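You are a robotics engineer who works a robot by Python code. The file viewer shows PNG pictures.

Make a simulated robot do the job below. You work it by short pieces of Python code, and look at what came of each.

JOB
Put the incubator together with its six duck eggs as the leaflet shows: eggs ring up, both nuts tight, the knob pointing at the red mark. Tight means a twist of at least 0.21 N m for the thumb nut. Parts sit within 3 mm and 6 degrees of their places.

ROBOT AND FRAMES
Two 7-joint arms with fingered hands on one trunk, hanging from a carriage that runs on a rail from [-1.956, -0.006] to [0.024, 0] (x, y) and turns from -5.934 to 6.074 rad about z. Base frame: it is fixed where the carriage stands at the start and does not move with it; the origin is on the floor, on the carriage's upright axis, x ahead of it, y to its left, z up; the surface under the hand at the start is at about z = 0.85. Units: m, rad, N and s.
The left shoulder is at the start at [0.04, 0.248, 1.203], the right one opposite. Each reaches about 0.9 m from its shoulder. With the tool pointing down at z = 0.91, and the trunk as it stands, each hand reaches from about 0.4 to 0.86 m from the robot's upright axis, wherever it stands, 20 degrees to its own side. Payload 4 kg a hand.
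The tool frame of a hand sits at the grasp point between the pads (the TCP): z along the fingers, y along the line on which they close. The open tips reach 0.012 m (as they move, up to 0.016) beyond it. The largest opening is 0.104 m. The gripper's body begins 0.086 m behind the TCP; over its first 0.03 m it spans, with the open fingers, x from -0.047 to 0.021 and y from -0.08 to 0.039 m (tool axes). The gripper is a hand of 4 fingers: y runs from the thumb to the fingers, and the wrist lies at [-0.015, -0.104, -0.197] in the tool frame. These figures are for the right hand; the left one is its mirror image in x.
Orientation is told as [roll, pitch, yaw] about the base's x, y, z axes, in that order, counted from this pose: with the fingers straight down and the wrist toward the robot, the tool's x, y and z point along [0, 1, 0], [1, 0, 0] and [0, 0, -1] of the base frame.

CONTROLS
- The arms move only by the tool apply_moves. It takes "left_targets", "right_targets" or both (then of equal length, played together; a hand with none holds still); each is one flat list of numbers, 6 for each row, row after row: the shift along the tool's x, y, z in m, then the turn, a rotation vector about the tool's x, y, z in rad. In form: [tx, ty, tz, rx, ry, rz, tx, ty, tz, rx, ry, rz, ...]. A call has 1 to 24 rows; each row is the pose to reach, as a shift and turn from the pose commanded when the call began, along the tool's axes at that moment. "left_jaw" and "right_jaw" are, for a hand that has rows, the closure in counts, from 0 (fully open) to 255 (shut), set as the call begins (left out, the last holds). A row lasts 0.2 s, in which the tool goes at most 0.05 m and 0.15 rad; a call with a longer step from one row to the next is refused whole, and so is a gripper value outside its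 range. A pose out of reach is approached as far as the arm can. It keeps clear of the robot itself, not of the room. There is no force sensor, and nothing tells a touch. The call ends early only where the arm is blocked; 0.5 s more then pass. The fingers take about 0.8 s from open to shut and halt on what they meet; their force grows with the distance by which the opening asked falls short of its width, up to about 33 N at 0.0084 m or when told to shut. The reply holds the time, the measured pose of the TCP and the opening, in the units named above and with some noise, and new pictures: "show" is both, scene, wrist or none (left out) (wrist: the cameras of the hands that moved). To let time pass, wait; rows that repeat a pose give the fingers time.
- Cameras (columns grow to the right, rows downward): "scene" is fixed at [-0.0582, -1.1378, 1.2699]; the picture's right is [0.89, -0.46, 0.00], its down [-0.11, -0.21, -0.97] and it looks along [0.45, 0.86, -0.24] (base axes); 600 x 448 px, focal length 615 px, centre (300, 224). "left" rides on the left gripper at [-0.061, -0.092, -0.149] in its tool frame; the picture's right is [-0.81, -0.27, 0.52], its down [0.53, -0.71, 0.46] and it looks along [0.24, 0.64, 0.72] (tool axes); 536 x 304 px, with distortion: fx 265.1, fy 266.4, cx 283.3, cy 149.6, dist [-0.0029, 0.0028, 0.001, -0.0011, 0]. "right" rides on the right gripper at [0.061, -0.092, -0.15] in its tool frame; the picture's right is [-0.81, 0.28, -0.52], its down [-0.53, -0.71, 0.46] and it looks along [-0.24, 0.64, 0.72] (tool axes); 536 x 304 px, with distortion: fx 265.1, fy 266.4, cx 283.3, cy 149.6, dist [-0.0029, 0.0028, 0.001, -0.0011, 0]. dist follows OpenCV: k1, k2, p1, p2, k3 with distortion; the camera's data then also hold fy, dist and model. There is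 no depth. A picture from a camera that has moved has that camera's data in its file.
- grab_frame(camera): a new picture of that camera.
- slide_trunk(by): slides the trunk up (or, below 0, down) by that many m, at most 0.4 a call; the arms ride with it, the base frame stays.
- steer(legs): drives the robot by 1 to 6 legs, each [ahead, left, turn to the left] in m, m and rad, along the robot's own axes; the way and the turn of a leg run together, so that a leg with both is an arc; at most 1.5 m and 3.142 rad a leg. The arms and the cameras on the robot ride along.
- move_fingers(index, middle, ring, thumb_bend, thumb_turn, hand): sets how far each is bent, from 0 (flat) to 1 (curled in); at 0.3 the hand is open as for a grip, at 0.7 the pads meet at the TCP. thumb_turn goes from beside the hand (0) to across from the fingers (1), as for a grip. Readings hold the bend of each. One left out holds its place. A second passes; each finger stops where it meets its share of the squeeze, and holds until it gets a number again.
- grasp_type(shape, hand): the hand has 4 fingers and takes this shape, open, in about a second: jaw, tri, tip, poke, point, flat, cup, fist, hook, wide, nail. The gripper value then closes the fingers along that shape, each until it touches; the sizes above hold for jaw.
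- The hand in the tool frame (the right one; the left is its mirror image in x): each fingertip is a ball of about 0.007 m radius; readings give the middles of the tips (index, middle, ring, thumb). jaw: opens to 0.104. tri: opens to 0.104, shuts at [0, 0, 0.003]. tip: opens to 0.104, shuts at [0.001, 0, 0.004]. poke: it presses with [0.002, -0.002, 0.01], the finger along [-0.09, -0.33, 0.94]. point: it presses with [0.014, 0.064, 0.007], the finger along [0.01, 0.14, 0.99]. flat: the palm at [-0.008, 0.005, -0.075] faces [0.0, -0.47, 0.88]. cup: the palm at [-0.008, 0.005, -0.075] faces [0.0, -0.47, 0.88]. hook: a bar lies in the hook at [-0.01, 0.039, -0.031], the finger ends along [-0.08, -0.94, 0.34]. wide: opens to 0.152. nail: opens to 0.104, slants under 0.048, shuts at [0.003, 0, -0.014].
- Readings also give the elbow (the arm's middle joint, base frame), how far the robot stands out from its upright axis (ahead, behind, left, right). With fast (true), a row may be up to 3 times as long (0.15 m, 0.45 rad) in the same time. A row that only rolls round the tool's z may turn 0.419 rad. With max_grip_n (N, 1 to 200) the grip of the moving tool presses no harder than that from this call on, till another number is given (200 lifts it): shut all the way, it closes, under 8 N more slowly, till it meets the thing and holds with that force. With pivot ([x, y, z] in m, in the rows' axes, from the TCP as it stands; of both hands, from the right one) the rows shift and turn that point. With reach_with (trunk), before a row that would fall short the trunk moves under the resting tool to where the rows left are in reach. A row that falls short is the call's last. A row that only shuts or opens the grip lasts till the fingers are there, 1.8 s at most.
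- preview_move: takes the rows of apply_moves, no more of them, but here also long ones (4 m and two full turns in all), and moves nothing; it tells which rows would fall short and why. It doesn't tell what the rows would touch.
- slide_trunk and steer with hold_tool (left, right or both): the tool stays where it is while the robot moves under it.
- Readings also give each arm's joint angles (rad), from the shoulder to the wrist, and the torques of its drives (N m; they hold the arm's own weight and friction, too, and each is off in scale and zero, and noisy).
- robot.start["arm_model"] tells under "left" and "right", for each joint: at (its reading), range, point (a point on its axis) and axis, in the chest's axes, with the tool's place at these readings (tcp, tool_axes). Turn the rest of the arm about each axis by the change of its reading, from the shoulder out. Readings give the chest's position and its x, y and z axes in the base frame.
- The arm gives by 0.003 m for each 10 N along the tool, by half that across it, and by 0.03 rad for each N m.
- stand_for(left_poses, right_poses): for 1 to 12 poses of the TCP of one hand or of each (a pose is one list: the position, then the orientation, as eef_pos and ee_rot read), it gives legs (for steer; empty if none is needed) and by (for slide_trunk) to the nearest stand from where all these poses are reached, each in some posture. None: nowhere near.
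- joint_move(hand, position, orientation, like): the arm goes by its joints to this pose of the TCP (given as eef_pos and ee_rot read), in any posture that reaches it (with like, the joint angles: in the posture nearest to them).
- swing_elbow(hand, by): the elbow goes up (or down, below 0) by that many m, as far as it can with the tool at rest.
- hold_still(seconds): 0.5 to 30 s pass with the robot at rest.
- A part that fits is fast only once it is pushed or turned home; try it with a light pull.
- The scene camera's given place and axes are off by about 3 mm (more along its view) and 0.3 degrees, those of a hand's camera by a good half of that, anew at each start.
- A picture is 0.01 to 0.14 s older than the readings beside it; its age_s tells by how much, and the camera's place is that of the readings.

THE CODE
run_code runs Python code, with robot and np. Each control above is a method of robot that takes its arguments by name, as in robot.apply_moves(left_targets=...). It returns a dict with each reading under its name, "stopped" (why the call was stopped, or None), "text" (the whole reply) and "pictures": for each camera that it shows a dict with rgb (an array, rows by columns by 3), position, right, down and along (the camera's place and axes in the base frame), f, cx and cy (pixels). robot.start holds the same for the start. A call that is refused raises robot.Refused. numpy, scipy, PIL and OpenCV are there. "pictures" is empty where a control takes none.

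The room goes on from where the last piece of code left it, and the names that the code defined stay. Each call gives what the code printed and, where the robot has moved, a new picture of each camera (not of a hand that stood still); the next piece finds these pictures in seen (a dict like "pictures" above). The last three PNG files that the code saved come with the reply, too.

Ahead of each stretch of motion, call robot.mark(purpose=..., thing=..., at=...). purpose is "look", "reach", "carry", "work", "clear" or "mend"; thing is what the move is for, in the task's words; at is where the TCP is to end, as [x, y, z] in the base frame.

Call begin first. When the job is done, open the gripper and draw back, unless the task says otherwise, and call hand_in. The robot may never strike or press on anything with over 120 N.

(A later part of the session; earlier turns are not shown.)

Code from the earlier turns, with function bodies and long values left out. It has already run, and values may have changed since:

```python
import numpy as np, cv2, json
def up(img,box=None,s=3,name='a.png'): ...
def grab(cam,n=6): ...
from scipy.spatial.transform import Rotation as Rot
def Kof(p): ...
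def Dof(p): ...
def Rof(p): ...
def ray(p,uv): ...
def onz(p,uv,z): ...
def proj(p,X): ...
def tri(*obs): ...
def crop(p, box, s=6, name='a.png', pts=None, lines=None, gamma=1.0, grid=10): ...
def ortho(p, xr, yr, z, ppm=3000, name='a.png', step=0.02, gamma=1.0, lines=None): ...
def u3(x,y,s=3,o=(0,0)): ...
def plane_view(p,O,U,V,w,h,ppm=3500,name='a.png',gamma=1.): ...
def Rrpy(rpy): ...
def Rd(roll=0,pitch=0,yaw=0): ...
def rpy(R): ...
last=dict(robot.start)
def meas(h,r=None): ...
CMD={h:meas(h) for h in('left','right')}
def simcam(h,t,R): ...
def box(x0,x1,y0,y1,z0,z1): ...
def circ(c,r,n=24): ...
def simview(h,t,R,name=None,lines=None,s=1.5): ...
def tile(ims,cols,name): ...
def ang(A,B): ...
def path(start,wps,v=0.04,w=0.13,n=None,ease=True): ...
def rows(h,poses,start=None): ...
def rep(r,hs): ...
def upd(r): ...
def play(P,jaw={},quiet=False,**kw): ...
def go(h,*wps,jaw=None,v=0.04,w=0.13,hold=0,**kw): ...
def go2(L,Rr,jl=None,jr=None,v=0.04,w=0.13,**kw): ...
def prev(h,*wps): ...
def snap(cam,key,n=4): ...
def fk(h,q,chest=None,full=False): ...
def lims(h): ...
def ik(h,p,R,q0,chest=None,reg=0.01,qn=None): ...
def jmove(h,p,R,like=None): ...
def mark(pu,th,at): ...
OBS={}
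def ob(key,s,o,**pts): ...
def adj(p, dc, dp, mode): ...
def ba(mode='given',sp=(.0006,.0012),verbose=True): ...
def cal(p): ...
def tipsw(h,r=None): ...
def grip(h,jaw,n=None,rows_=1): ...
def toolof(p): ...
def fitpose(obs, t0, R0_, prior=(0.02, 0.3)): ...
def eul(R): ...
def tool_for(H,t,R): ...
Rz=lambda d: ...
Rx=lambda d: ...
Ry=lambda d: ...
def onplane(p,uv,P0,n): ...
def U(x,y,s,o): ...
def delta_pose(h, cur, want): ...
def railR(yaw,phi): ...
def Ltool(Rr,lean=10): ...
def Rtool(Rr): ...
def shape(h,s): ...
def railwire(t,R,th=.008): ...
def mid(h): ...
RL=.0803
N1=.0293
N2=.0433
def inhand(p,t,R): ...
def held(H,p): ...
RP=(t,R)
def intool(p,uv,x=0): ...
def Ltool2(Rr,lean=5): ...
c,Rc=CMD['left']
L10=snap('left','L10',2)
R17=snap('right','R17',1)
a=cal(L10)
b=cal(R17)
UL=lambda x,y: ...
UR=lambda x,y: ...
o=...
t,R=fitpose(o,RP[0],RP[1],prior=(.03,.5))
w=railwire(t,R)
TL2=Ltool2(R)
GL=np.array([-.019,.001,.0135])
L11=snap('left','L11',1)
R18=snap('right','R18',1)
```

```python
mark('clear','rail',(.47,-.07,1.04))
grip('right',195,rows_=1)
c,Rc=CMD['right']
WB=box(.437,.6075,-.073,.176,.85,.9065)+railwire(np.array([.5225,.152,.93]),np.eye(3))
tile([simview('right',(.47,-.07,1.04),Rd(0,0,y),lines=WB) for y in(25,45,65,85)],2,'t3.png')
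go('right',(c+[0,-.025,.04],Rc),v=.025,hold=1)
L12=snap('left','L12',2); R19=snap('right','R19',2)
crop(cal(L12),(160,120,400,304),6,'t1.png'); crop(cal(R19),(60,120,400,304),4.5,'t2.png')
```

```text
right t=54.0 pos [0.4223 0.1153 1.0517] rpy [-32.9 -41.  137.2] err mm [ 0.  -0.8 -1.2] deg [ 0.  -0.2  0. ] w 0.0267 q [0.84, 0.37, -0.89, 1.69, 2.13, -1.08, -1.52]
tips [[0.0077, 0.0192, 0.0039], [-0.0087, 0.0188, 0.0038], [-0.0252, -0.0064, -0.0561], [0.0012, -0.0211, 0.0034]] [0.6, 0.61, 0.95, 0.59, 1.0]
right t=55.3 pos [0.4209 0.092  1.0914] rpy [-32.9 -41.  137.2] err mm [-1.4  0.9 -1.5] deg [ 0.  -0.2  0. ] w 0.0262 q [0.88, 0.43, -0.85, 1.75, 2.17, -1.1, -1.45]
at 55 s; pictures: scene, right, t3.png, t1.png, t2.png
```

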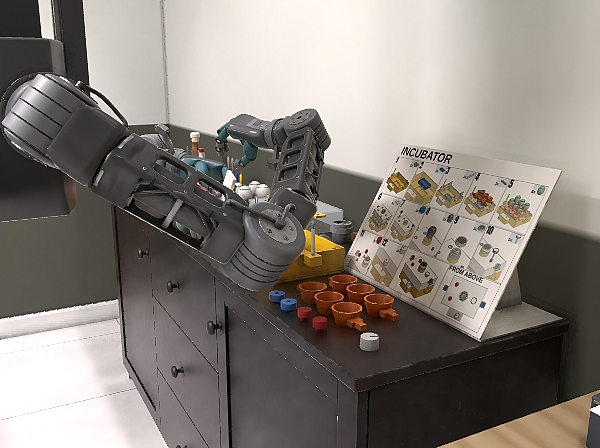

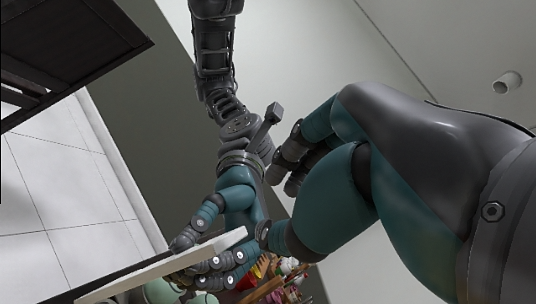

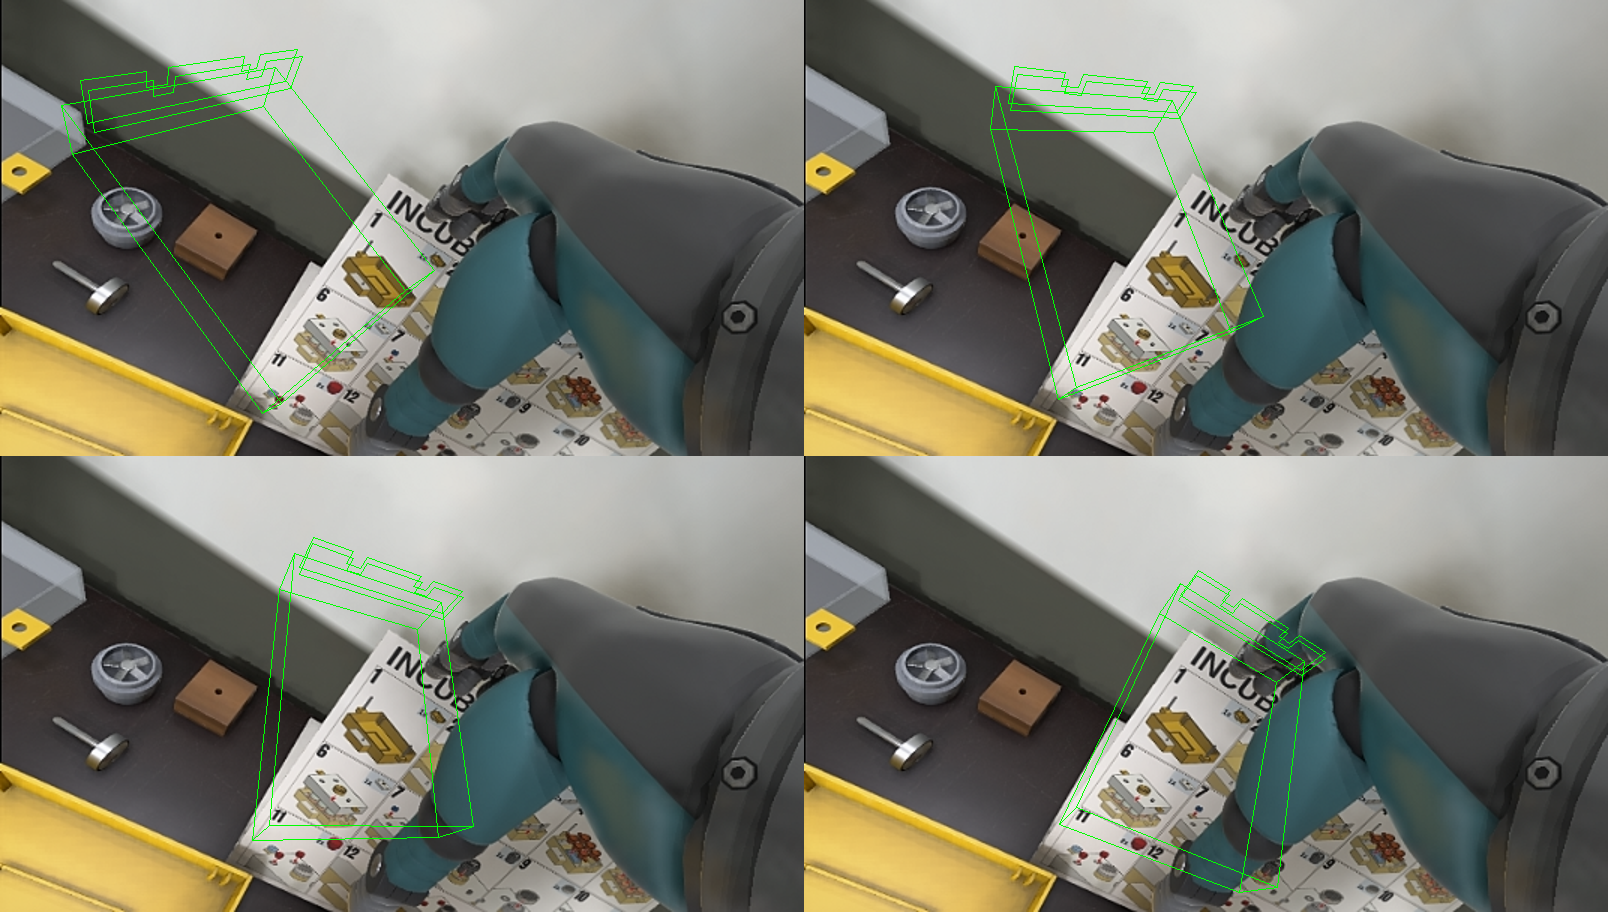

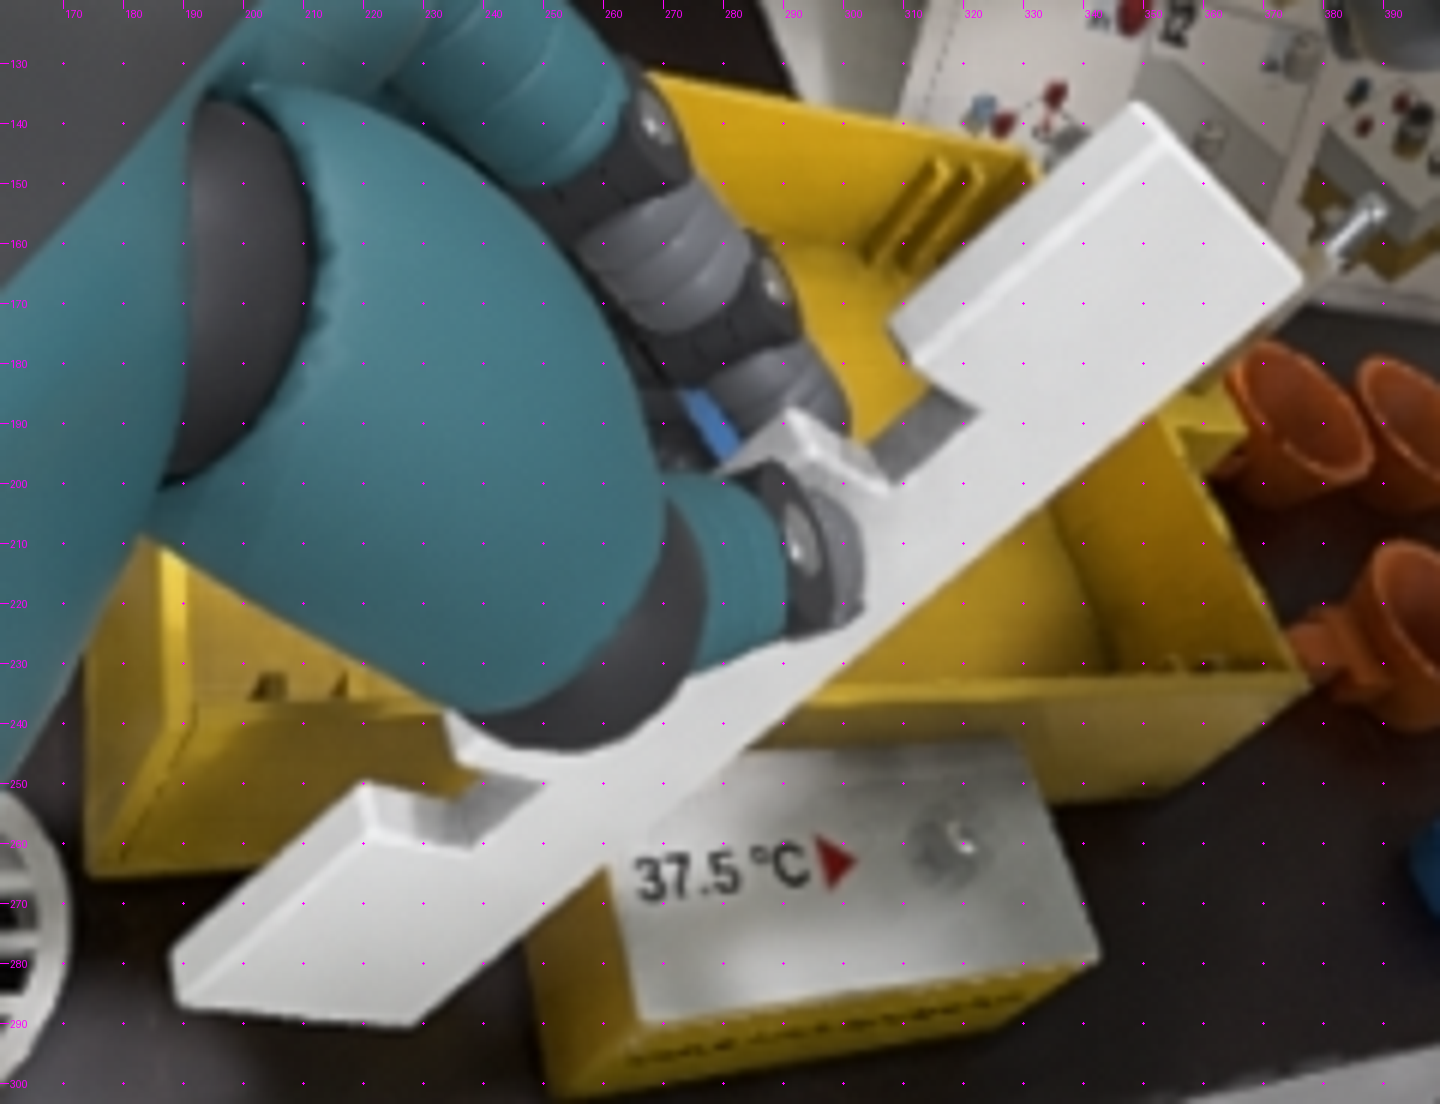

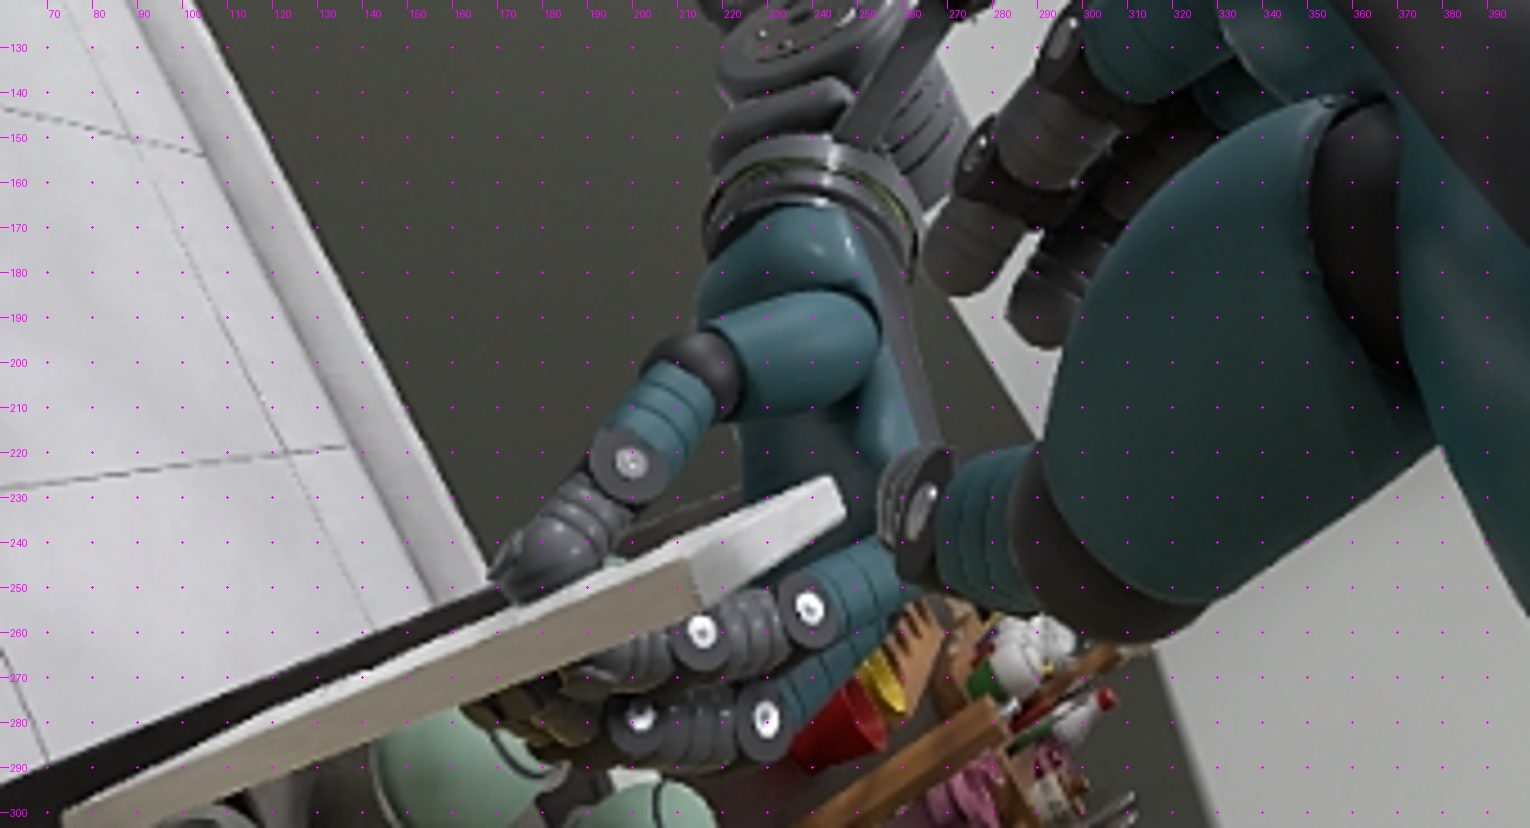

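```python
a=cal(L12); b=cal(R19); UL=lambda x,y:U(x,y,6,(160,120)); UR=lambda x,y:U(x,y,4.5,(60,120))
o=[(a,(RL,-.004,.02),UL(168,952)),(a,(RL,.004,.02),UL(176,1007)),(a,(RL,.004,-.02),UL(414,1027)),(a,(N2,-.004,.02),UL(362,780)),(a,(-N1,-.004,.02),UL(792,404)),(a,(-N2,-.004,.02),UL(886,318)),(a,(-RL,.004,-.02),UL(1305,279)),(a,(-RL,-.004,.02),UL(1138,99)),(a,(-RL,.004,.02),UL(1168,141)),
(b,(-RL,.004,-.02),UR(688,560)),(b,(-RL,.004,.02),UR(831,475)),(b,(-RL,-.004,.02),UR(848,512)),(b,(RL,.004,-.02),UR(62,814))]
t,R=fitpose(o,t,R,prior=(.03,.5)); HL=inhand(L12,t,R); print(HL); print('left tips in rail frame',(tipsw('left')-t)@R)
SLOTL=np.array([.5225,.1521]); 
tp,TR=tool_for(HL,(*SLOTL,.95),Rz(0)); print(tp,np.degrees(rpy(TR)))
c,Rc=CMD['left']
def mixR(s):
    Rr=Rz(-90*s)@R@Ry(-65.7*s); Rr=Rot.from_rotvec(Rot.from_matrix(Rz(-90)@R@Ry(-65.7)).inv().as_rotvec()*s).as_matrix()@Rr
    return Rr@HL[1].T
print(eul(mixR(1)@HL[1]))
WL=[((.42,.135,1.04),mixR(.15)),((.44,.135,1.075),mixR(.45)),((.48,.145,1.06),mixR(.8)),(tp+[0,0,.045],TR),(tp,TR)]
for p,Q_ in path(CMD['left'],WL): print(p,[(p+Q_@(HL[0]+HL[1]@np.array([i*RL,0,-.02]))).round(3).tolist() for i in(-1,1)])
prev('left',*WL); prev('right',((.45,0,1.10),Rd(-15,-20,100)),((.48,-.06,1.04),Rd(0,0,55)))
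```

```text
res px [ 0.5 -0.3  0.6  0.8 -0.  -0.4  0.3 -0.1 -0.4 -0.4 -1.1  0.6  0.   0.8 -0.9 -0.4  1.2  0.2 -0.9  0.2  0.6 -0.9  1.   0.7  0.6  0. ]
(array([ 0.0184, -0.004 ,  0.0181]), array([[ 0.9863, -0.1415,  0.0847],
       [-0.1421, -0.9898,  0.0012],
       [ 0.0836, -0.0132, -0.9964]]))
left tips in rail frame [[-0.0253 -0.007   0.0097]
 [-0.0089 -0.0087  0.0124]
 [ 0.0092 -0.009   0.0165]
 [-0.0184  0.0089  0.0122]]
[0.5023 0.1509 0.9664] [  4.8573  -0.069  -98.1721]
[0. 0. 0.]
[0.4172 0.1356 1.0111] [[0.423, 0.076, 1.049], [0.4, 0.147, 0.906]]
[0.4186 0.1353 1.0255] [[0.417, 0.074, 1.059], [0.404, 0.155, 0.921]]
[0.42   0.135  1.0398] [[0.412, 0.072, 1.07], [0.408, 0.162, 0.937]]
[0.4239 0.135  1.0469] [[0.408, 0.072, 1.073], [0.419, 0.169, 0.946]]
[0.4279 0.135  1.0539] [[0.405, 0.073, 1.076], [0.43, 0.174, 0.954]]
[0.432  0.135  1.0609] [[0.401, 0.074, 1.079], [0.442, 0.179, 0.964]]
[0.436  0.135  1.0679] [[0.399, 0.077, 1.082], [0.454, 0.183, 0.974]]
[0.44  0.135 1.075] [[0.396, 0.081, 1.084], [0.466, 0.185, 0.984]]
[0.4468 0.1367 1.0725] [[0.397, 0.087, 1.077], [0.484, 0.186, 0.985]]
[0.4535 0.1384 1.0699] [[0.399, 0.094, 1.07], [0.501, 0.187, 0.987]]
[0.4603 0.1401 1.0674] [[0.402, 0.101, 1.062], [0.518, 0.185, 0.989]]
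[0.4671 0.1418 1.0648] [[0.406, 0.109, 1.055], [0.534, 0.183, 0.992]]
[0.4739 0.1435 1.0623] [[0.41, 0.118, 1.047], [0.549, 0.18, 0.995]]
[0.4807 0.1452 1.0585] [[0.416, 0.126, 1.039], [0.563, 0.175, 0.998]]
[0.4872 0.1469 1.0443] [[0.423, 0.134, 1.019], [0.577, 0.169, 0.99]]
[0.4937 0.1487 1.0301] [[0.431, 0.142, 1.0], [0.589, 0.162, 0.983]]
[0.5002 0.1504 1.0159] [[0.439, 0.15, 0.981], [0.6, 0.155, 0.977]]
[0.5023 0.1509 0.9855] [[0.442, 0.152, 0.949], [0.603, 0.152, 0.949]]
[0.5023 0.1509 0.9664] [[0.442, 0.152, 0.93], [0.603, 0.152, 0.93]]
every row is in reach
left fingertips at the last pose, as now bent (base frame): [[0.496, 0.145, 0.962], [0.513, 0.144, 0.964], [0.53, 0.144, 0.969], [0.503, 0.162, 0.964]]
every row is in reach
right fingertips at the last pose, as now bent (base frame): [[0.484, -0.039, 1.036], [0.498, -0.049, 1.036], [0.496, -0.08, 1.095], [0.468, -0.077, 1.037]]
at 55 s; pictures: scene
```

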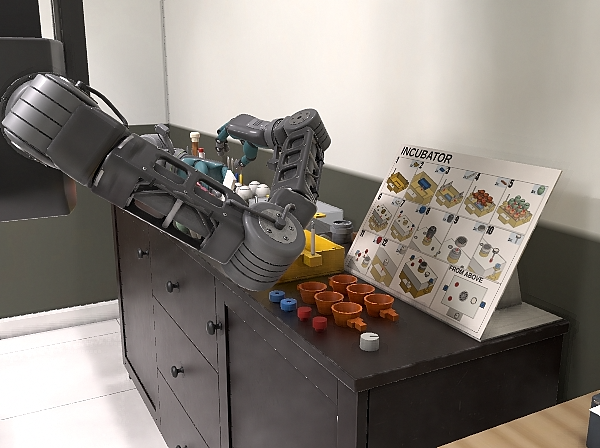

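```python
def duo(WL,WR,lagL=0,lagR=0,jl=None,jr=None,v=.04,w=.13,hold=1,**kw):
    A=[CMD['left']]*lagL+(path(CMD['left'],WL,v,w) if WL else [CMD['left']]); B=[CMD['right']]*lagR+(path(CMD['right'],WR,v,w) if WR else [CMD['right']])
    n=max(len(A),len(B))+hold; A+=[A[-1]]*(n-len(A)); B+=[B[-1]]*(n-len(B))
    return play({'left':A,'right':B},{'left':jl,'right':jr},**kw)
WL=[((.42,.135,1.05),mixR(.15)),((.44,.13,1.092),mixR(.45)),((.48,.14,1.075),mixR(.8)),(tp+[0,0,.05],TR),(tp-[0,0,.015],TR)]
c,Rc=CMD['right']
mark('carry','rail',tp-[0,0,.055])
duo(WL,[(c+[.01,-.09,.035],Rc@Rz(5)),((.45,-.07,1.09),Rd(-10,-12,90)),((.48,-.06,1.04),Rd(0,0,55))],lagL=3)
L13=snap('left','L13',3); R20=snap('right','R20',3)
def slots(yc,dz=0):
    o=[]
    for x0,x1 in((.4413,.4488),(.596,.604)):
        for s in(1,-1): o+=box(x0,x1,yc+s*.005,yc+s*.0081,.899,.899)[:1]
    return o
w=railwire(*held(HL,L13))
crop(cal(L13),(160,120,420,304),5.5,'t1.png',lines=w+slots(.1521)); crop(cal(R20),(110,30,330,150),7,'t2.png',lines=w+slots(.1521))
```

```text
left t=60.2 pos [0.5029 0.1523 0.9503] rpy [  4.8   0.  -98.1] err mm [ 0.6  1.4 -1.1] deg [0.1 0.1 0.1] w 0.0012 q [0.8, 0.73, -0.7, 1.76, 1.56, -1.49, -0.98]
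right t=60.2 pos [ 0.4809 -0.0602  1.0388] rpy [-0.1 -0.1 55.1] err mm [ 0.9 -0.2 -1.2] deg [ 0.  -0.1  0.1] w 0.0262 q [1.26, 0.78, -1.13, 2.05, 1.32, -1.23, 0.24]
at 60 s; pictures: scene, right, left, t1.png, t2.png
```

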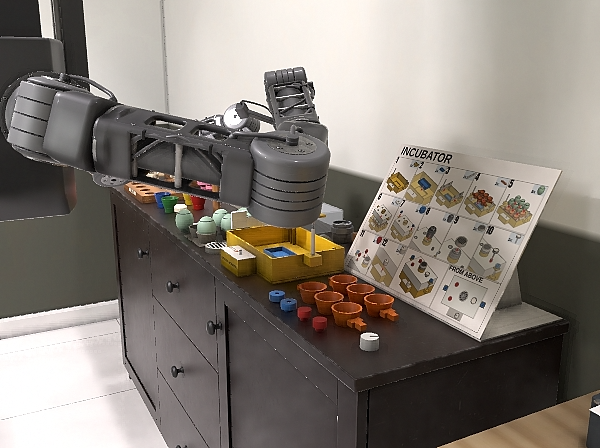

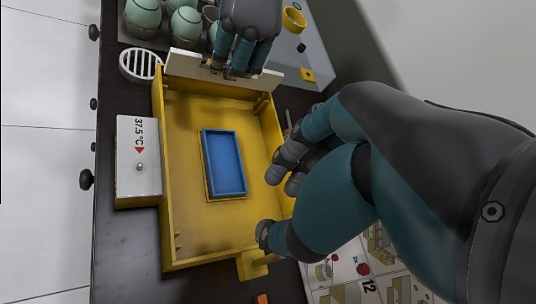

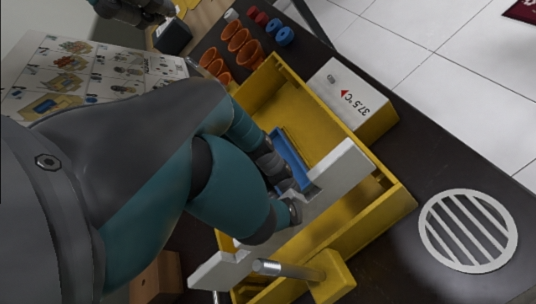

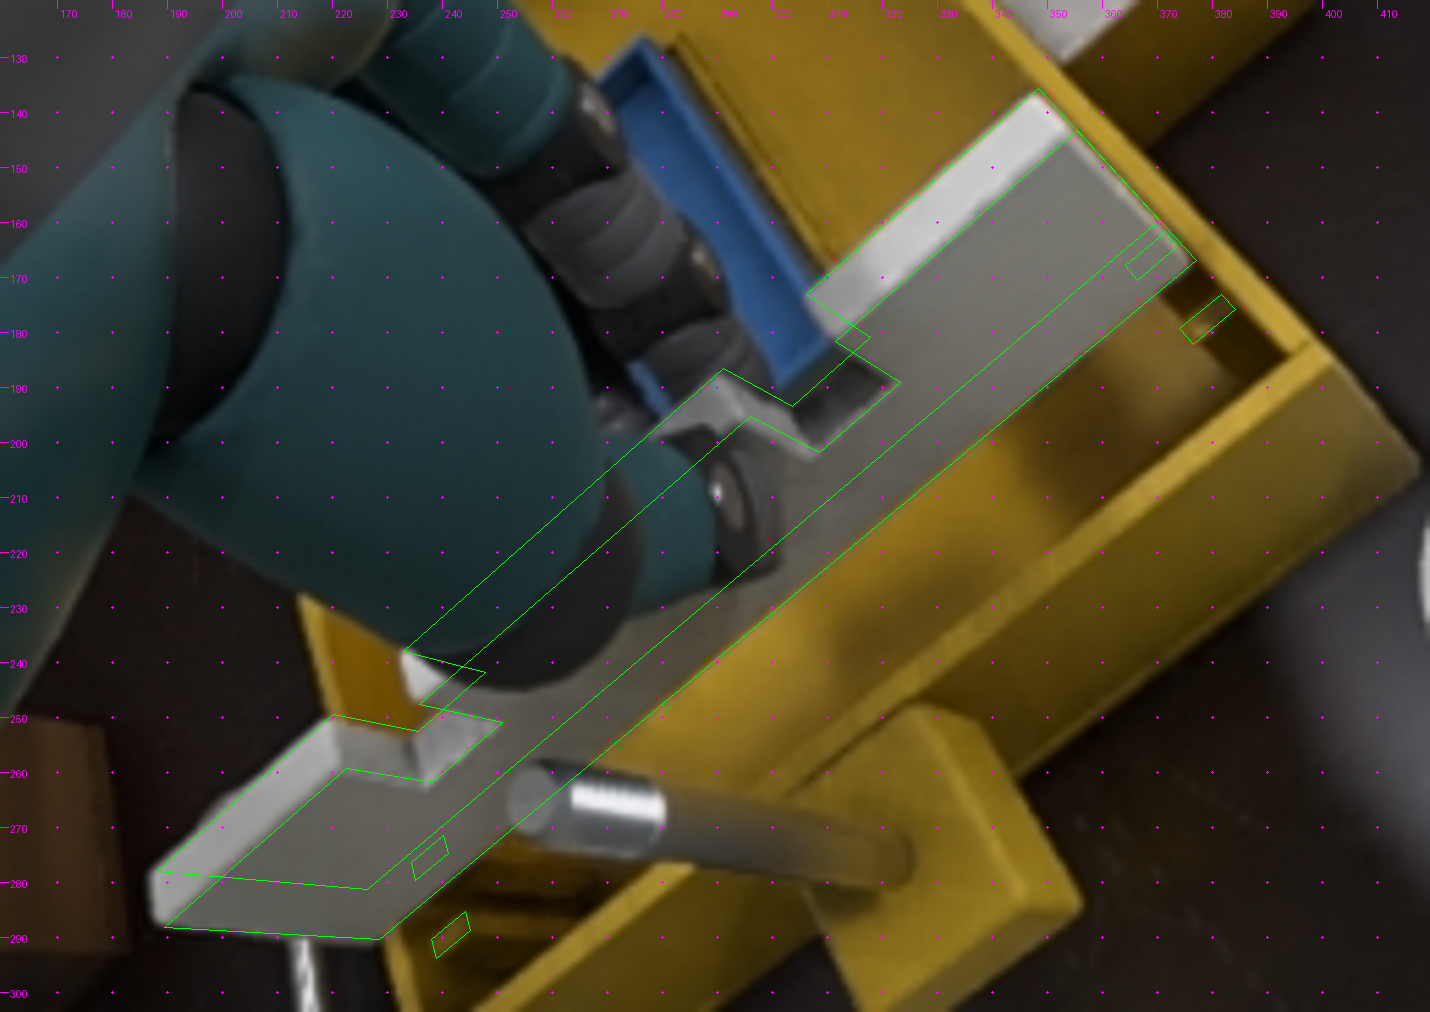

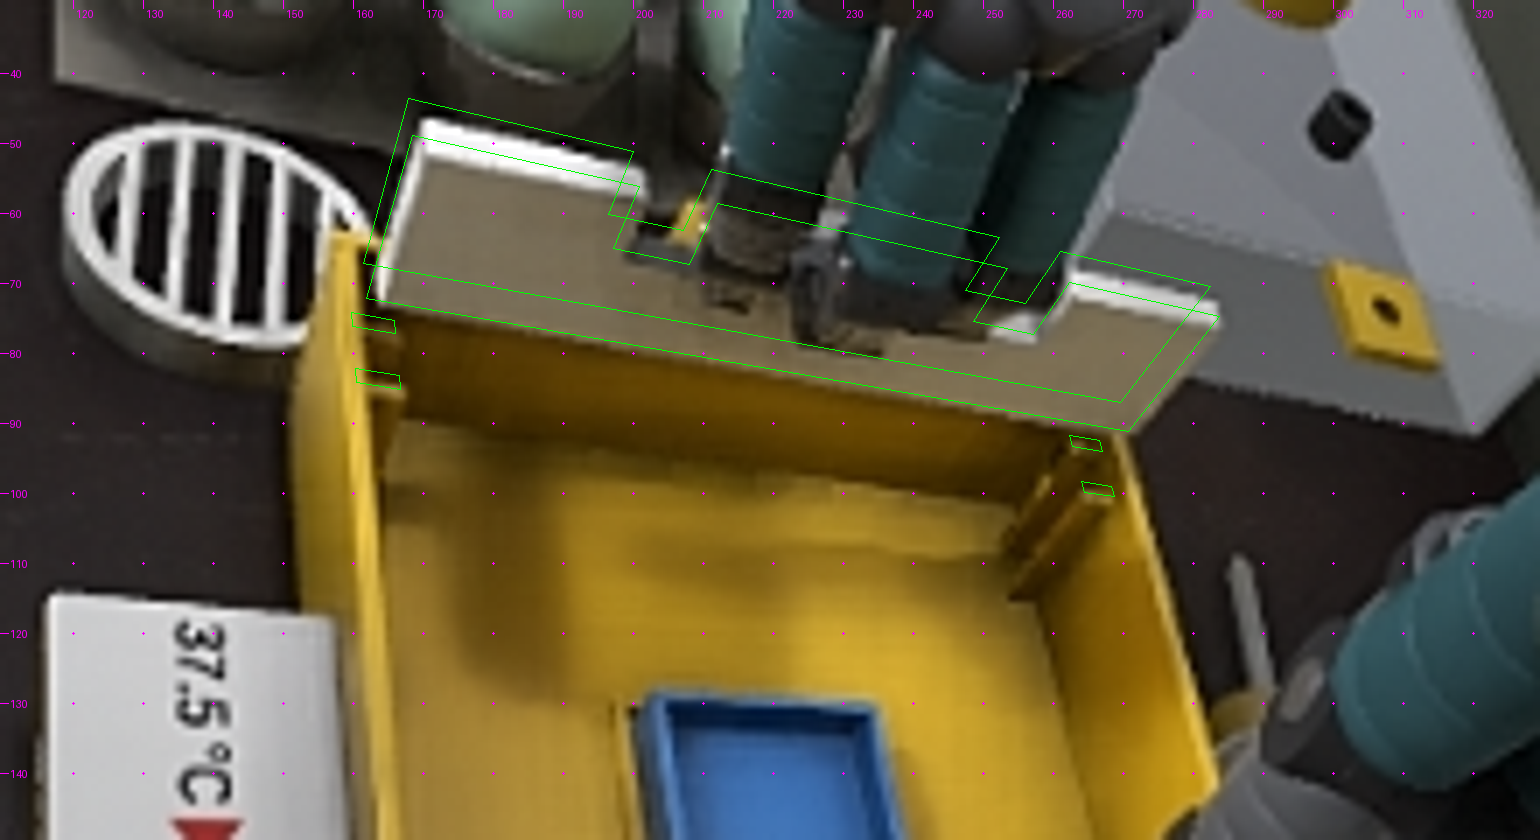

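```python
tile([crop(L13,(335,125,425,215),10,None,gamma=.6),crop(L13,(205,245,295,304),10,None,gamma=.55)],2,'t1.png')
tile([crop(R20,(145,38,195,108),14,None,gamma=.7),crop(R20,(240,55,300,125),14,None,gamma=.7)],2,'t2.png')
tile([crop(R20,(105,105,265,290),6,None,gamma=.8),crop(L13,(230,40,410,160),5.3,None,gamma=.7)],2,'t3.png')
```

```text
at 60 s; pictures: t1.png, t2.png, t3.png
```

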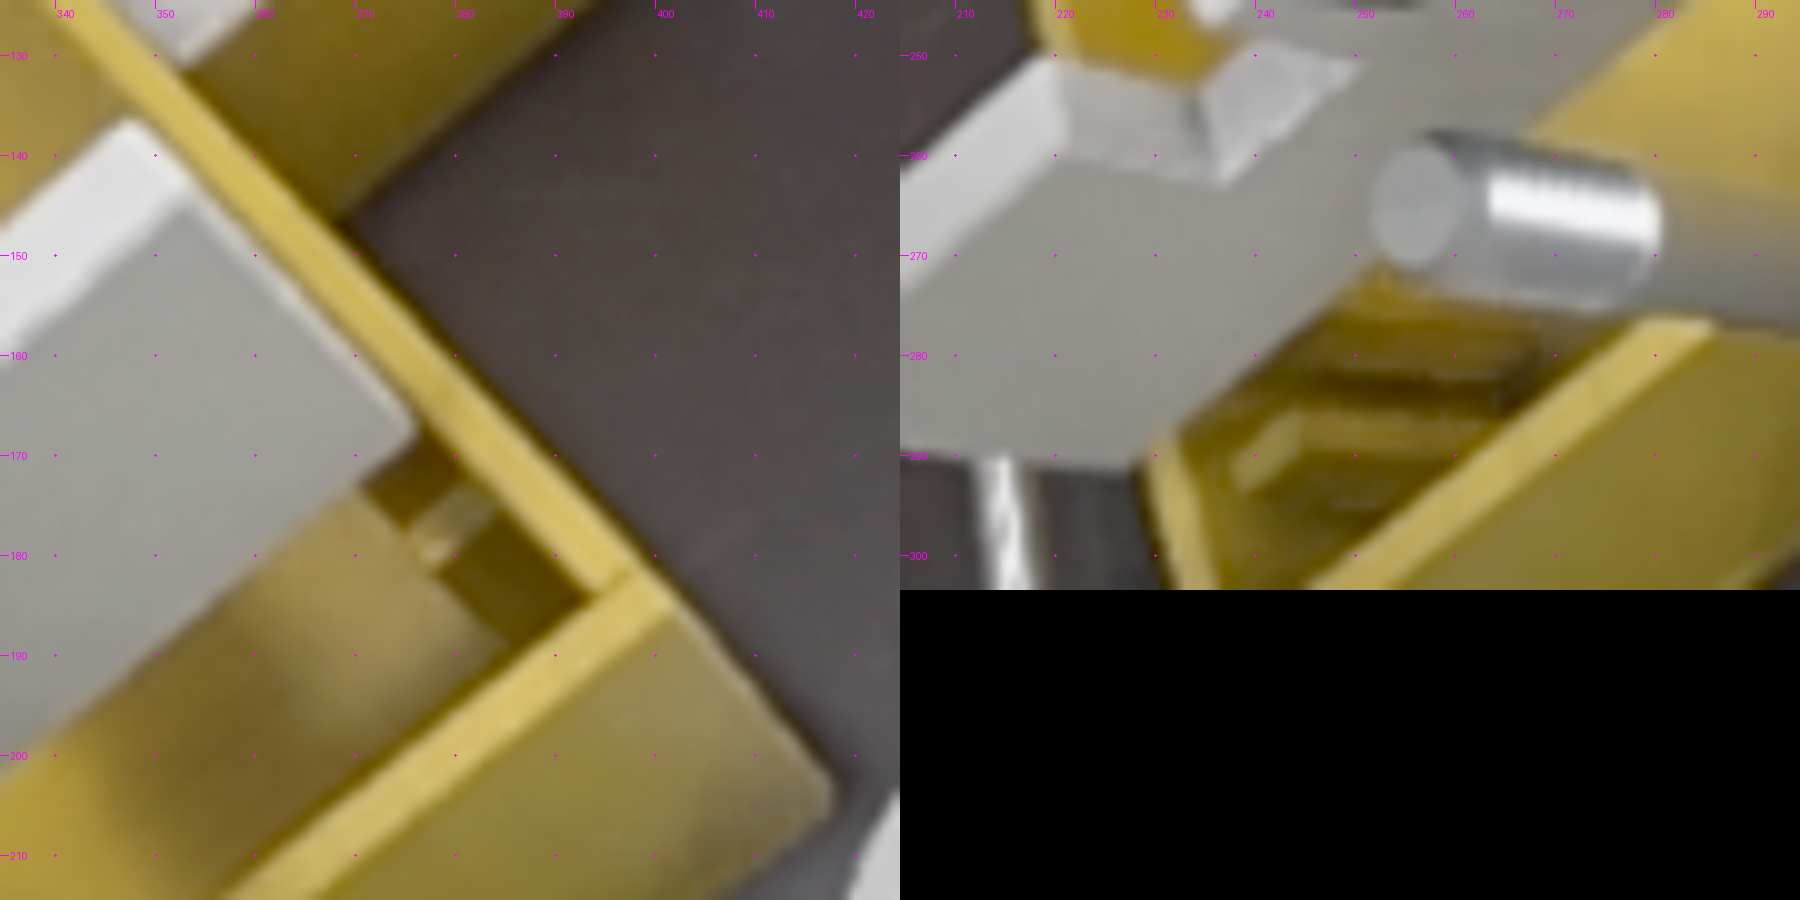

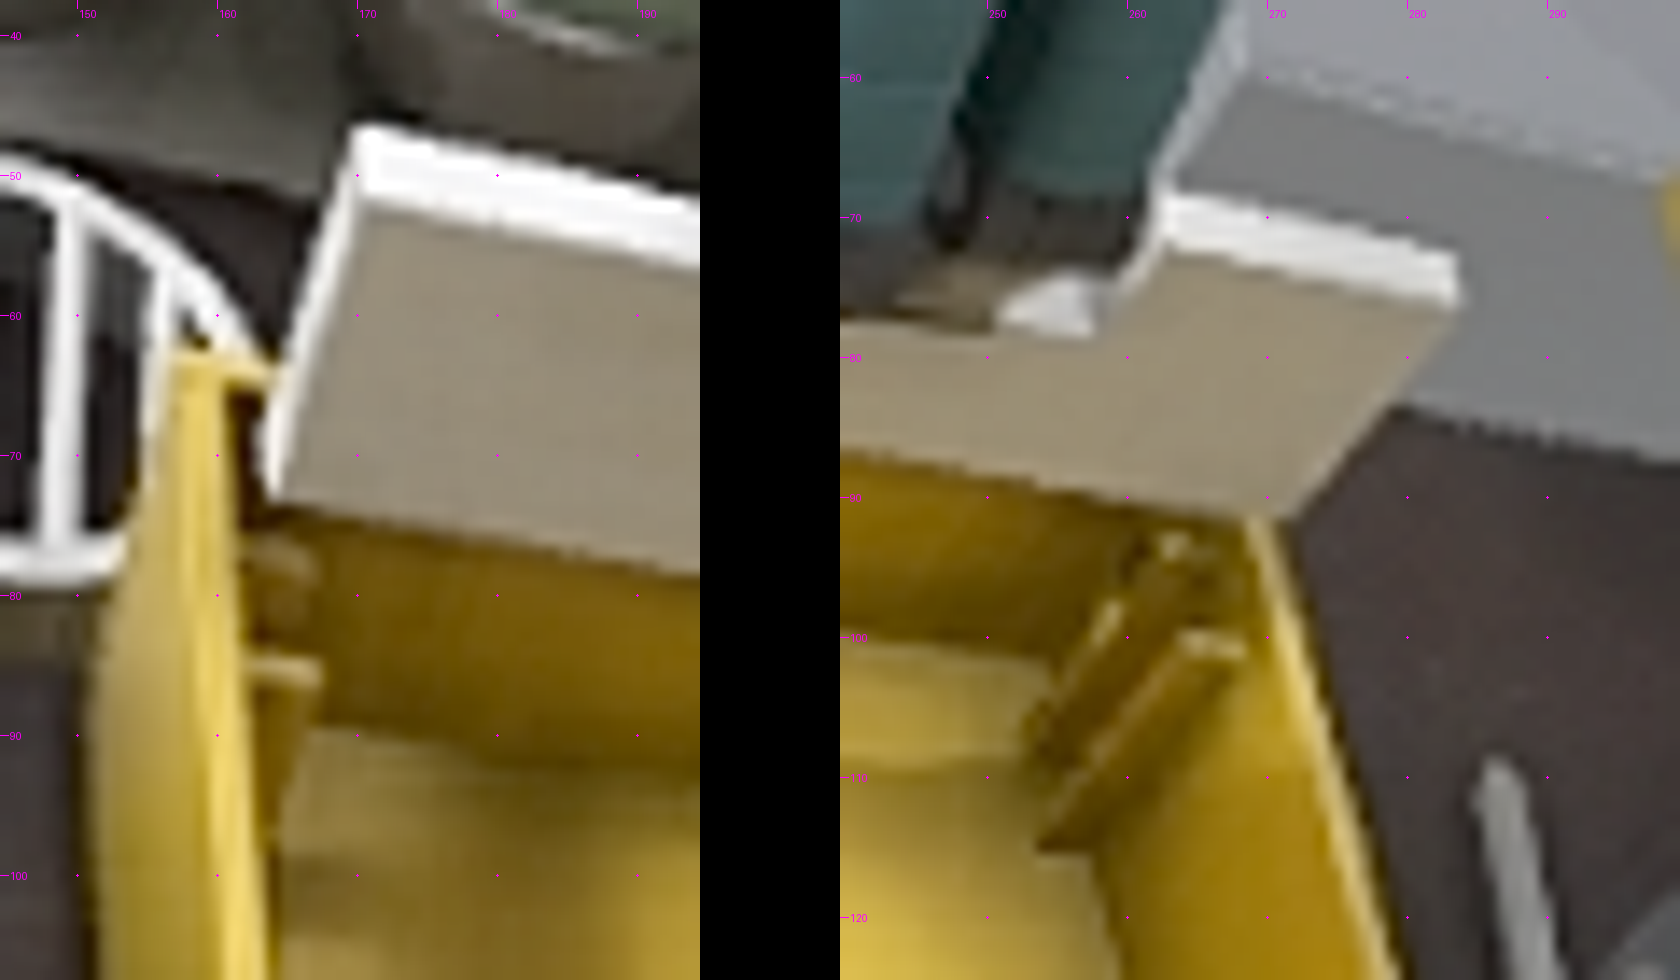

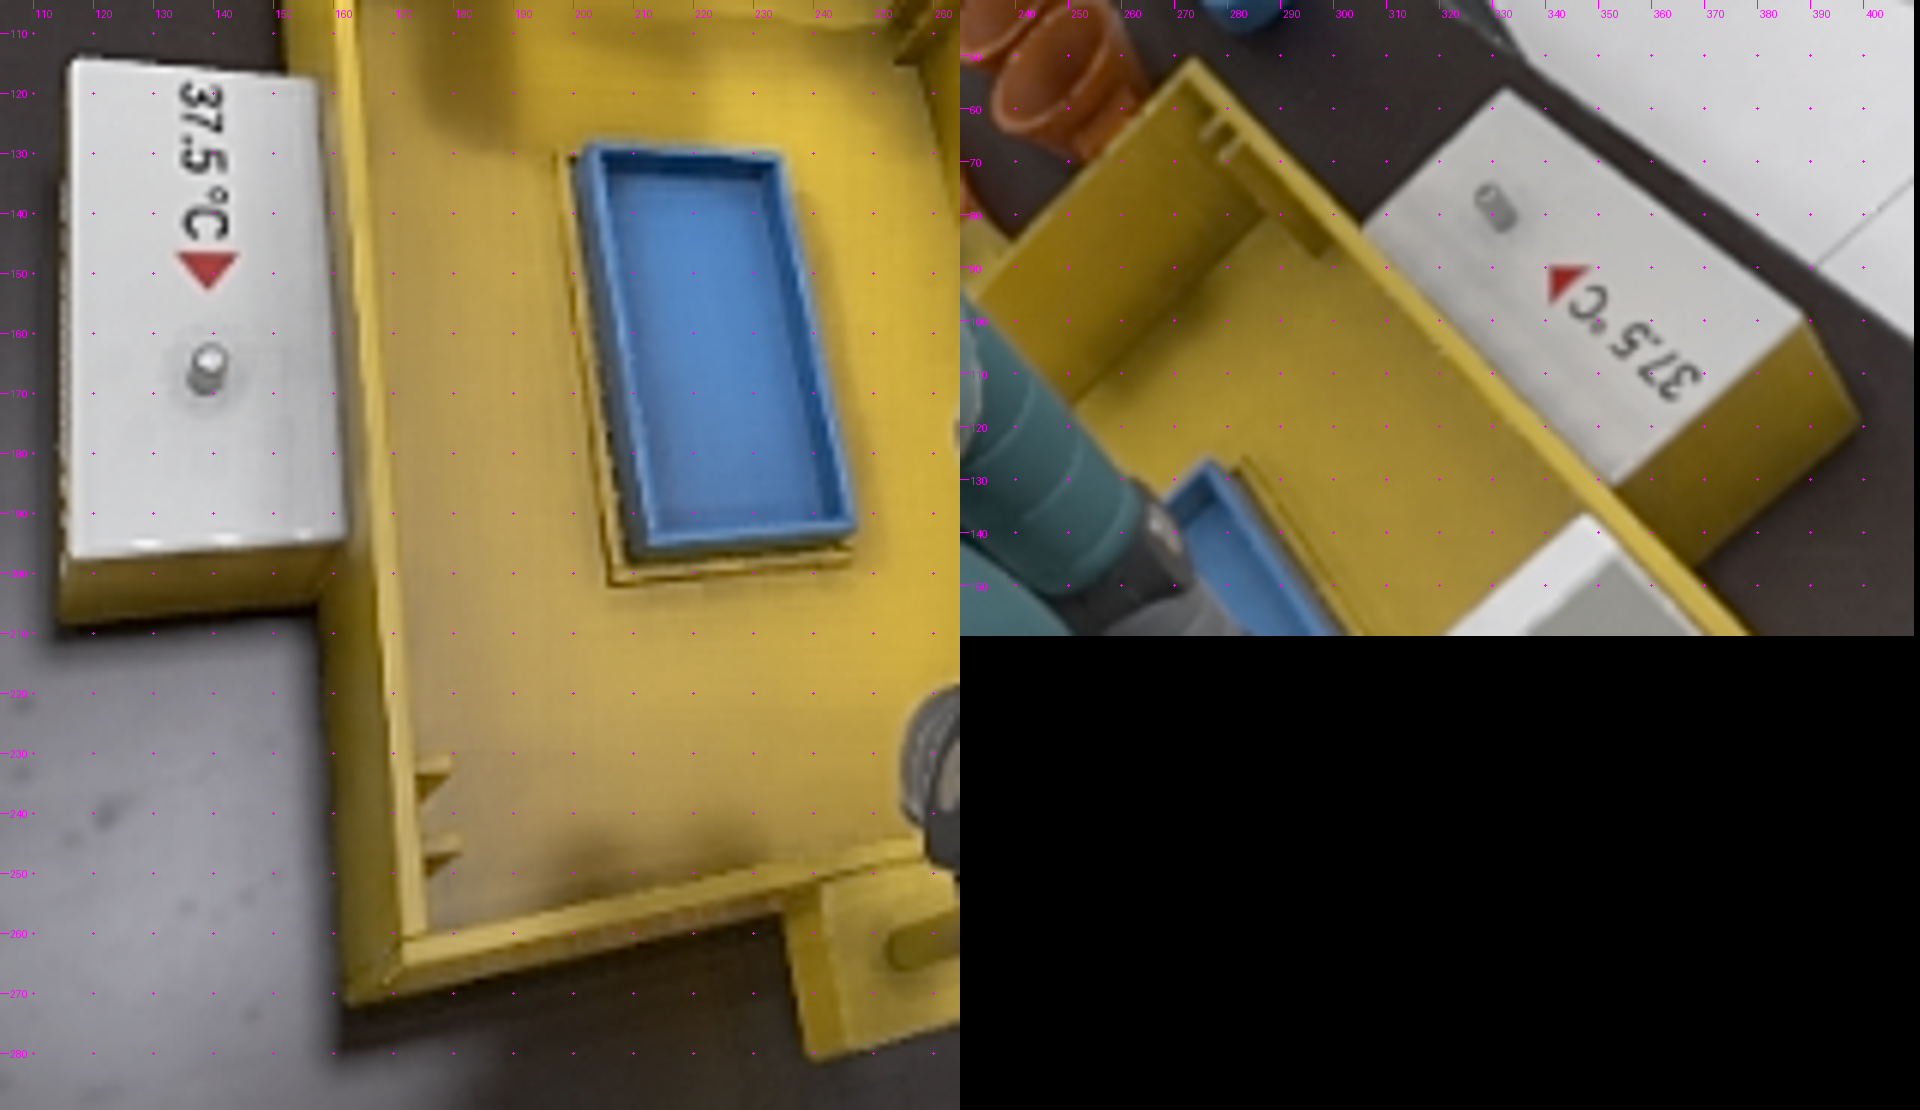

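```python
ob('L13',10,(335,125),bNLt=(678,607),ribCc=(455,528),pIL=(183,68))
ob('L13',10,(205,245),studLt=(515,206),ribAc=(370,450))
ob('L13',5.5,(160,120),studLb=(883,858))
ob('L13',5.3,(230,40),bNRt=(234,55),pNR=(547,87),pNL=(846,317),shT=(525,194),shB=(547,222),red=(589,267),ribEc=(270,152),ribFc=(251,126),recNR=(283,453))
ob('R20',14,(145,38),bNLt=(168,349),ribCc=(280,553),ribDc=(283,670))
ob('R20',14,(240,55),ribAc=(350,548),ribBc=(374,645))
ob('R20',6,(105,105),pNL=(69,58),pNR=(69,558),pIL=(318,79),shT=(211,357),shB=(204,381),red=(208,292),bNRt=(402,966),bNRb=(345,1006),recNR=(611,581),recNL=(556,150),recFR=(853,562),ribEc=(433,765),ribFc=(441,845),studRb=(908,950))
ob('R20',7,(110,30),lidR=(1385,309),grom=(1349,108),tht=(1239,562))
ob('R6',14,(160,30),ribAc=(531,471),ribBc=(724,610)); ob('R6',14,(0,210),ribDc=(548,550))
ob('R1',8,(0,0),ribEc=(405,401),ribFc=(443,464))
del OBS['bNRt']['S0']
DC,Q,PT=ba('given',verbose=1)
for n in 'bNLt bFLt bFRt bNRt ribAc ribBc ribCc ribDc ribEc ribFc studLb studLt studRb studRt shT shB red pNL pNR recNL recNR recFR'.split(): print(n,PT[n],{k:np.round(proj(Q[k],PT[n])-uv,1).tolist() for k,uv in OBS[n].items()})
a=Q['L13']; b=Q['R20']
o=[(a,(-RL,-.004,.02),U(130,117,10,(335,125))),(a,(-RL,.004,.02),U(193,192,10,(335,125))),(a,(-RL,.004,-.02),U(421,430,10,(335,125))),
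(a,(RL,-.004,.02),U(148,877,5.5,(160,120))),(a,(RL,.004,.02),U(153,922,5.5,(160,120))),(a,(RL,.004,-.02),U(385,941,5.5,(160,120))),
(b,(-RL,.004,.02),U(353,122,14,(145,38))),(b,(-RL,-.004,.02),U(357,197,14,(145,38))),(b,(-RL,-.004,-.02),U(278,500,14,(145,38))),
(b,(RL,.004,.02),U(615,255,14,(240,55))),(b,(RL,-.004,.02),U(623,310,14,(240,55))),(b,(RL,-.004,-.02),U(456,521,14,(240,55)))]
t,R=fitpose(o,np.array([*SLOTL,.935]),np.eye(3)); print(t,eul(R)); print([t+R@np.array([i*RL,0,-.02]) for i in(-1,1)]); print(toolof(L13)[0]-CMD['left'][0])
```

```text
given cost 115.9
dc mm/mrad [[ 1.5  0.5 -4.2 -1.6  5.2  4. ]
 [ 0.4  1.1 -0.8  0.5 -0.4 -0.1]
 [ 0.1 -0.9  0.6 -2.1  0.5 -0.5]]
{'L0': [-0.0, 0.4, -0.5, -0.5, 0.2, -0.1], 'L1': [0.1, -0.4, -0.0, 0.8, 0.1, 0.2], 'L13': [-0.0, 0.2, 0.4, -0.2, -0.4, -0.1], 'R0': [-0.5, 0.2, -0.1, -0.1, -1.2, -0.4], 'R1': [0.1, 0.4, -0.2, 0.2, -0.0, -1.6], 'R2': [0.2, -0.1, 0.0, -1.3, 1.5, 3.1], 'R20': [0.5, -0.7, -0.1, 2.2, 0.1, -0.9], 'R6': [-0.3, -0.1, 0.6, -0.8, -0.2, 0.6], 'S0': [0.0, -0.0, -0.0, 0.0, 0.0, -0.0]}
bNLt [0.4373 0.1769 0.905 ] {'L13': [0.1, -0.0], 'R20': [0.1, 0.0]}
bFLt [0.6065 0.1771 0.9069] {'R2': [1.1, 0.3], 'L0': [0.3, 0.4], 'S0': [1.0, -0.3], 'R6': [-0.2, 0.0]}
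bFRt [ 0.6073 -0.0721  0.9075] {'R1': [-0.1, -0.1], 'R2': [-0.5, 0.4], 'R0': [0.2, -0.1], 'S0': [-0.2, -0.8]}
bNRt [ 0.4375 -0.073   0.9066] {'R1': [-0.3, 0.2], 'L13': [-0.1, 0.0], 'R20': [0.2, -0.1]}
ribAc [0.5991 0.1591 0.9002] {'L13': [-0.1, -0.0], 'R20': [-0.1, 0.1], 'R6': [-0.1, 0.0]}
ribBc [0.5998 0.1462 0.8995] {'R20': [0.1, -0.0], 'R6': [-0.0, 0.0]}
ribCc [0.4455 0.1592 0.8996] {'L13': [-0.3, 0.2], 'R20': [-1.0, -0.1]}
ribDc [0.4455 0.1466 0.8983] {'R20': [-0.8, -0.1], 'R6': [0.1, -0.1]}
ribEc [ 0.4465 -0.0417  0.8995] {'L13': [0.2, -0.2], 'R20': [0.5, -0.1], 'R1': [-0.3, 0.3]}
ribFc [ 0.4463 -0.0551  0.8999] {'L13': [-0.1, 0.1], 'R20': [0.2, 0.1], 'R1': [-0.5, 0.1]}
studLb [0.5222 0.1924 0.9074] {'R6': [0.1, -0.2], 'L0': [-0.2, -0.0], 'L13': [0.3, -0.3]}
studLt [0.5219 0.1927 0.9783] {'L0': [0.1, -0.1], 'S0': [0.1, -0.2], 'L13': [0.1, 0.0]}
studRb [ 0.5231 -0.0884  0.9071] {'R1': [0.2, -0.3], 'R2': [-0.2, 0.2], 'S0': [0.2, -0.4], 'R20': [-0.3, 0.0]}
studRt [ 0.5231 -0.0864  0.9764] {'R1': [-0.1, -0.0], 'S0': [0.2, -0.0]}
shT [0.4147 0.0342 0.8997] {'L13': [0.2, -0.1], 'R20': [0.2, 0.0]}
shB [0.4146 0.0339 0.8899] {'L13': [0.1, -0.1], 'R20': [0.1, 0.0]}
red [0.4157 0.0519 0.89  ] {'L13': [0.1, -0.1], 'R20': [0.1, 0.0]}
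pNL [0.3936 0.1017 0.8891] {'L13': [0.1, -0.0], 'R20': [0.1, 0.0]}
pNR [0.3938 0.0023 0.8897] {'L13': [-0.1, 0.1], 'R20': [-0.1, -0.0]}
recNL [0.4935 0.1057 0.8613] {'R6': [0.1, -0.2], 'R20': [-0.5, 0.0]}
recNR [ 0.4942 -0.0015  0.8622] {'R1': [0.4, -0.3], 'R6': [-0.2, 0.7], 'L13': [-0.0, 0.2], 'R20': [0.5, -0.0]}
recFR [ 0.5511 -0.002   0.8625] {'R1': [-0.2, 0.1], 'R20': [0.2, -0.0]}
res px [-0.4 -0.3  0.2 -0.2  0.3  0.2  0.2 -0.8  0.5  1.3 -2.   0.7 -0.2 -0.3  0.  -0.4 -1.2  0.5 -0.2  0.3  0.4  0.6 -0.8  1.4]
[0.5225 0.1548 0.9339] [ 1.2  0.3 -0.1]
[array([0.4421, 0.1553, 0.9143]), array([0.6027, 0.1551, 0.9135])]
[-0.0014  0.0026 -0.001 ]
at 60 s; pictures: none, as the robot has not moved
```

```python
p1,R1_=delta_pose('left',(t,R),((.5225,.1528,.9225),np.eye(3)))
go('left',(p1+[0,0,.007],R1_),(p1,R1_),v=.005,hold=1)
L14=snap('left','L14',3); R21=snap('right','R21',3)
HL=inhand(L13,t,R); print(held(HL,L14)[0],toolof(L14)[0]-toolof(L13)[0])
tile([crop(L14,(335,125,425,215),10,None,gamma=.6),crop(L14,(205,245,295,304),10,None,gamma=.55)],2,'t1.png')
tile([crop(R21,(145,38,195,108),14,None,gamma=.7),crop(R21,(240,55,300,125),14,None,gamma=.7)],2,'t2.png')
```

```text
left t=61.6 pos [0.501  0.1487 0.9406] rpy [  5.4  -1.3 -98. ] err mm [-1.2 -0.6  0.6] deg [-0.1 -0.1  0.1] w 0.0012 q [0.77, 0.73, -0.7, 1.76, 1.55, -1.46, -1.0]
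[0.5221 0.151  0.9259] [-0.0005 -0.0034 -0.0081]
at 62 s; pictures: scene, left, t1.png, t2.png
```

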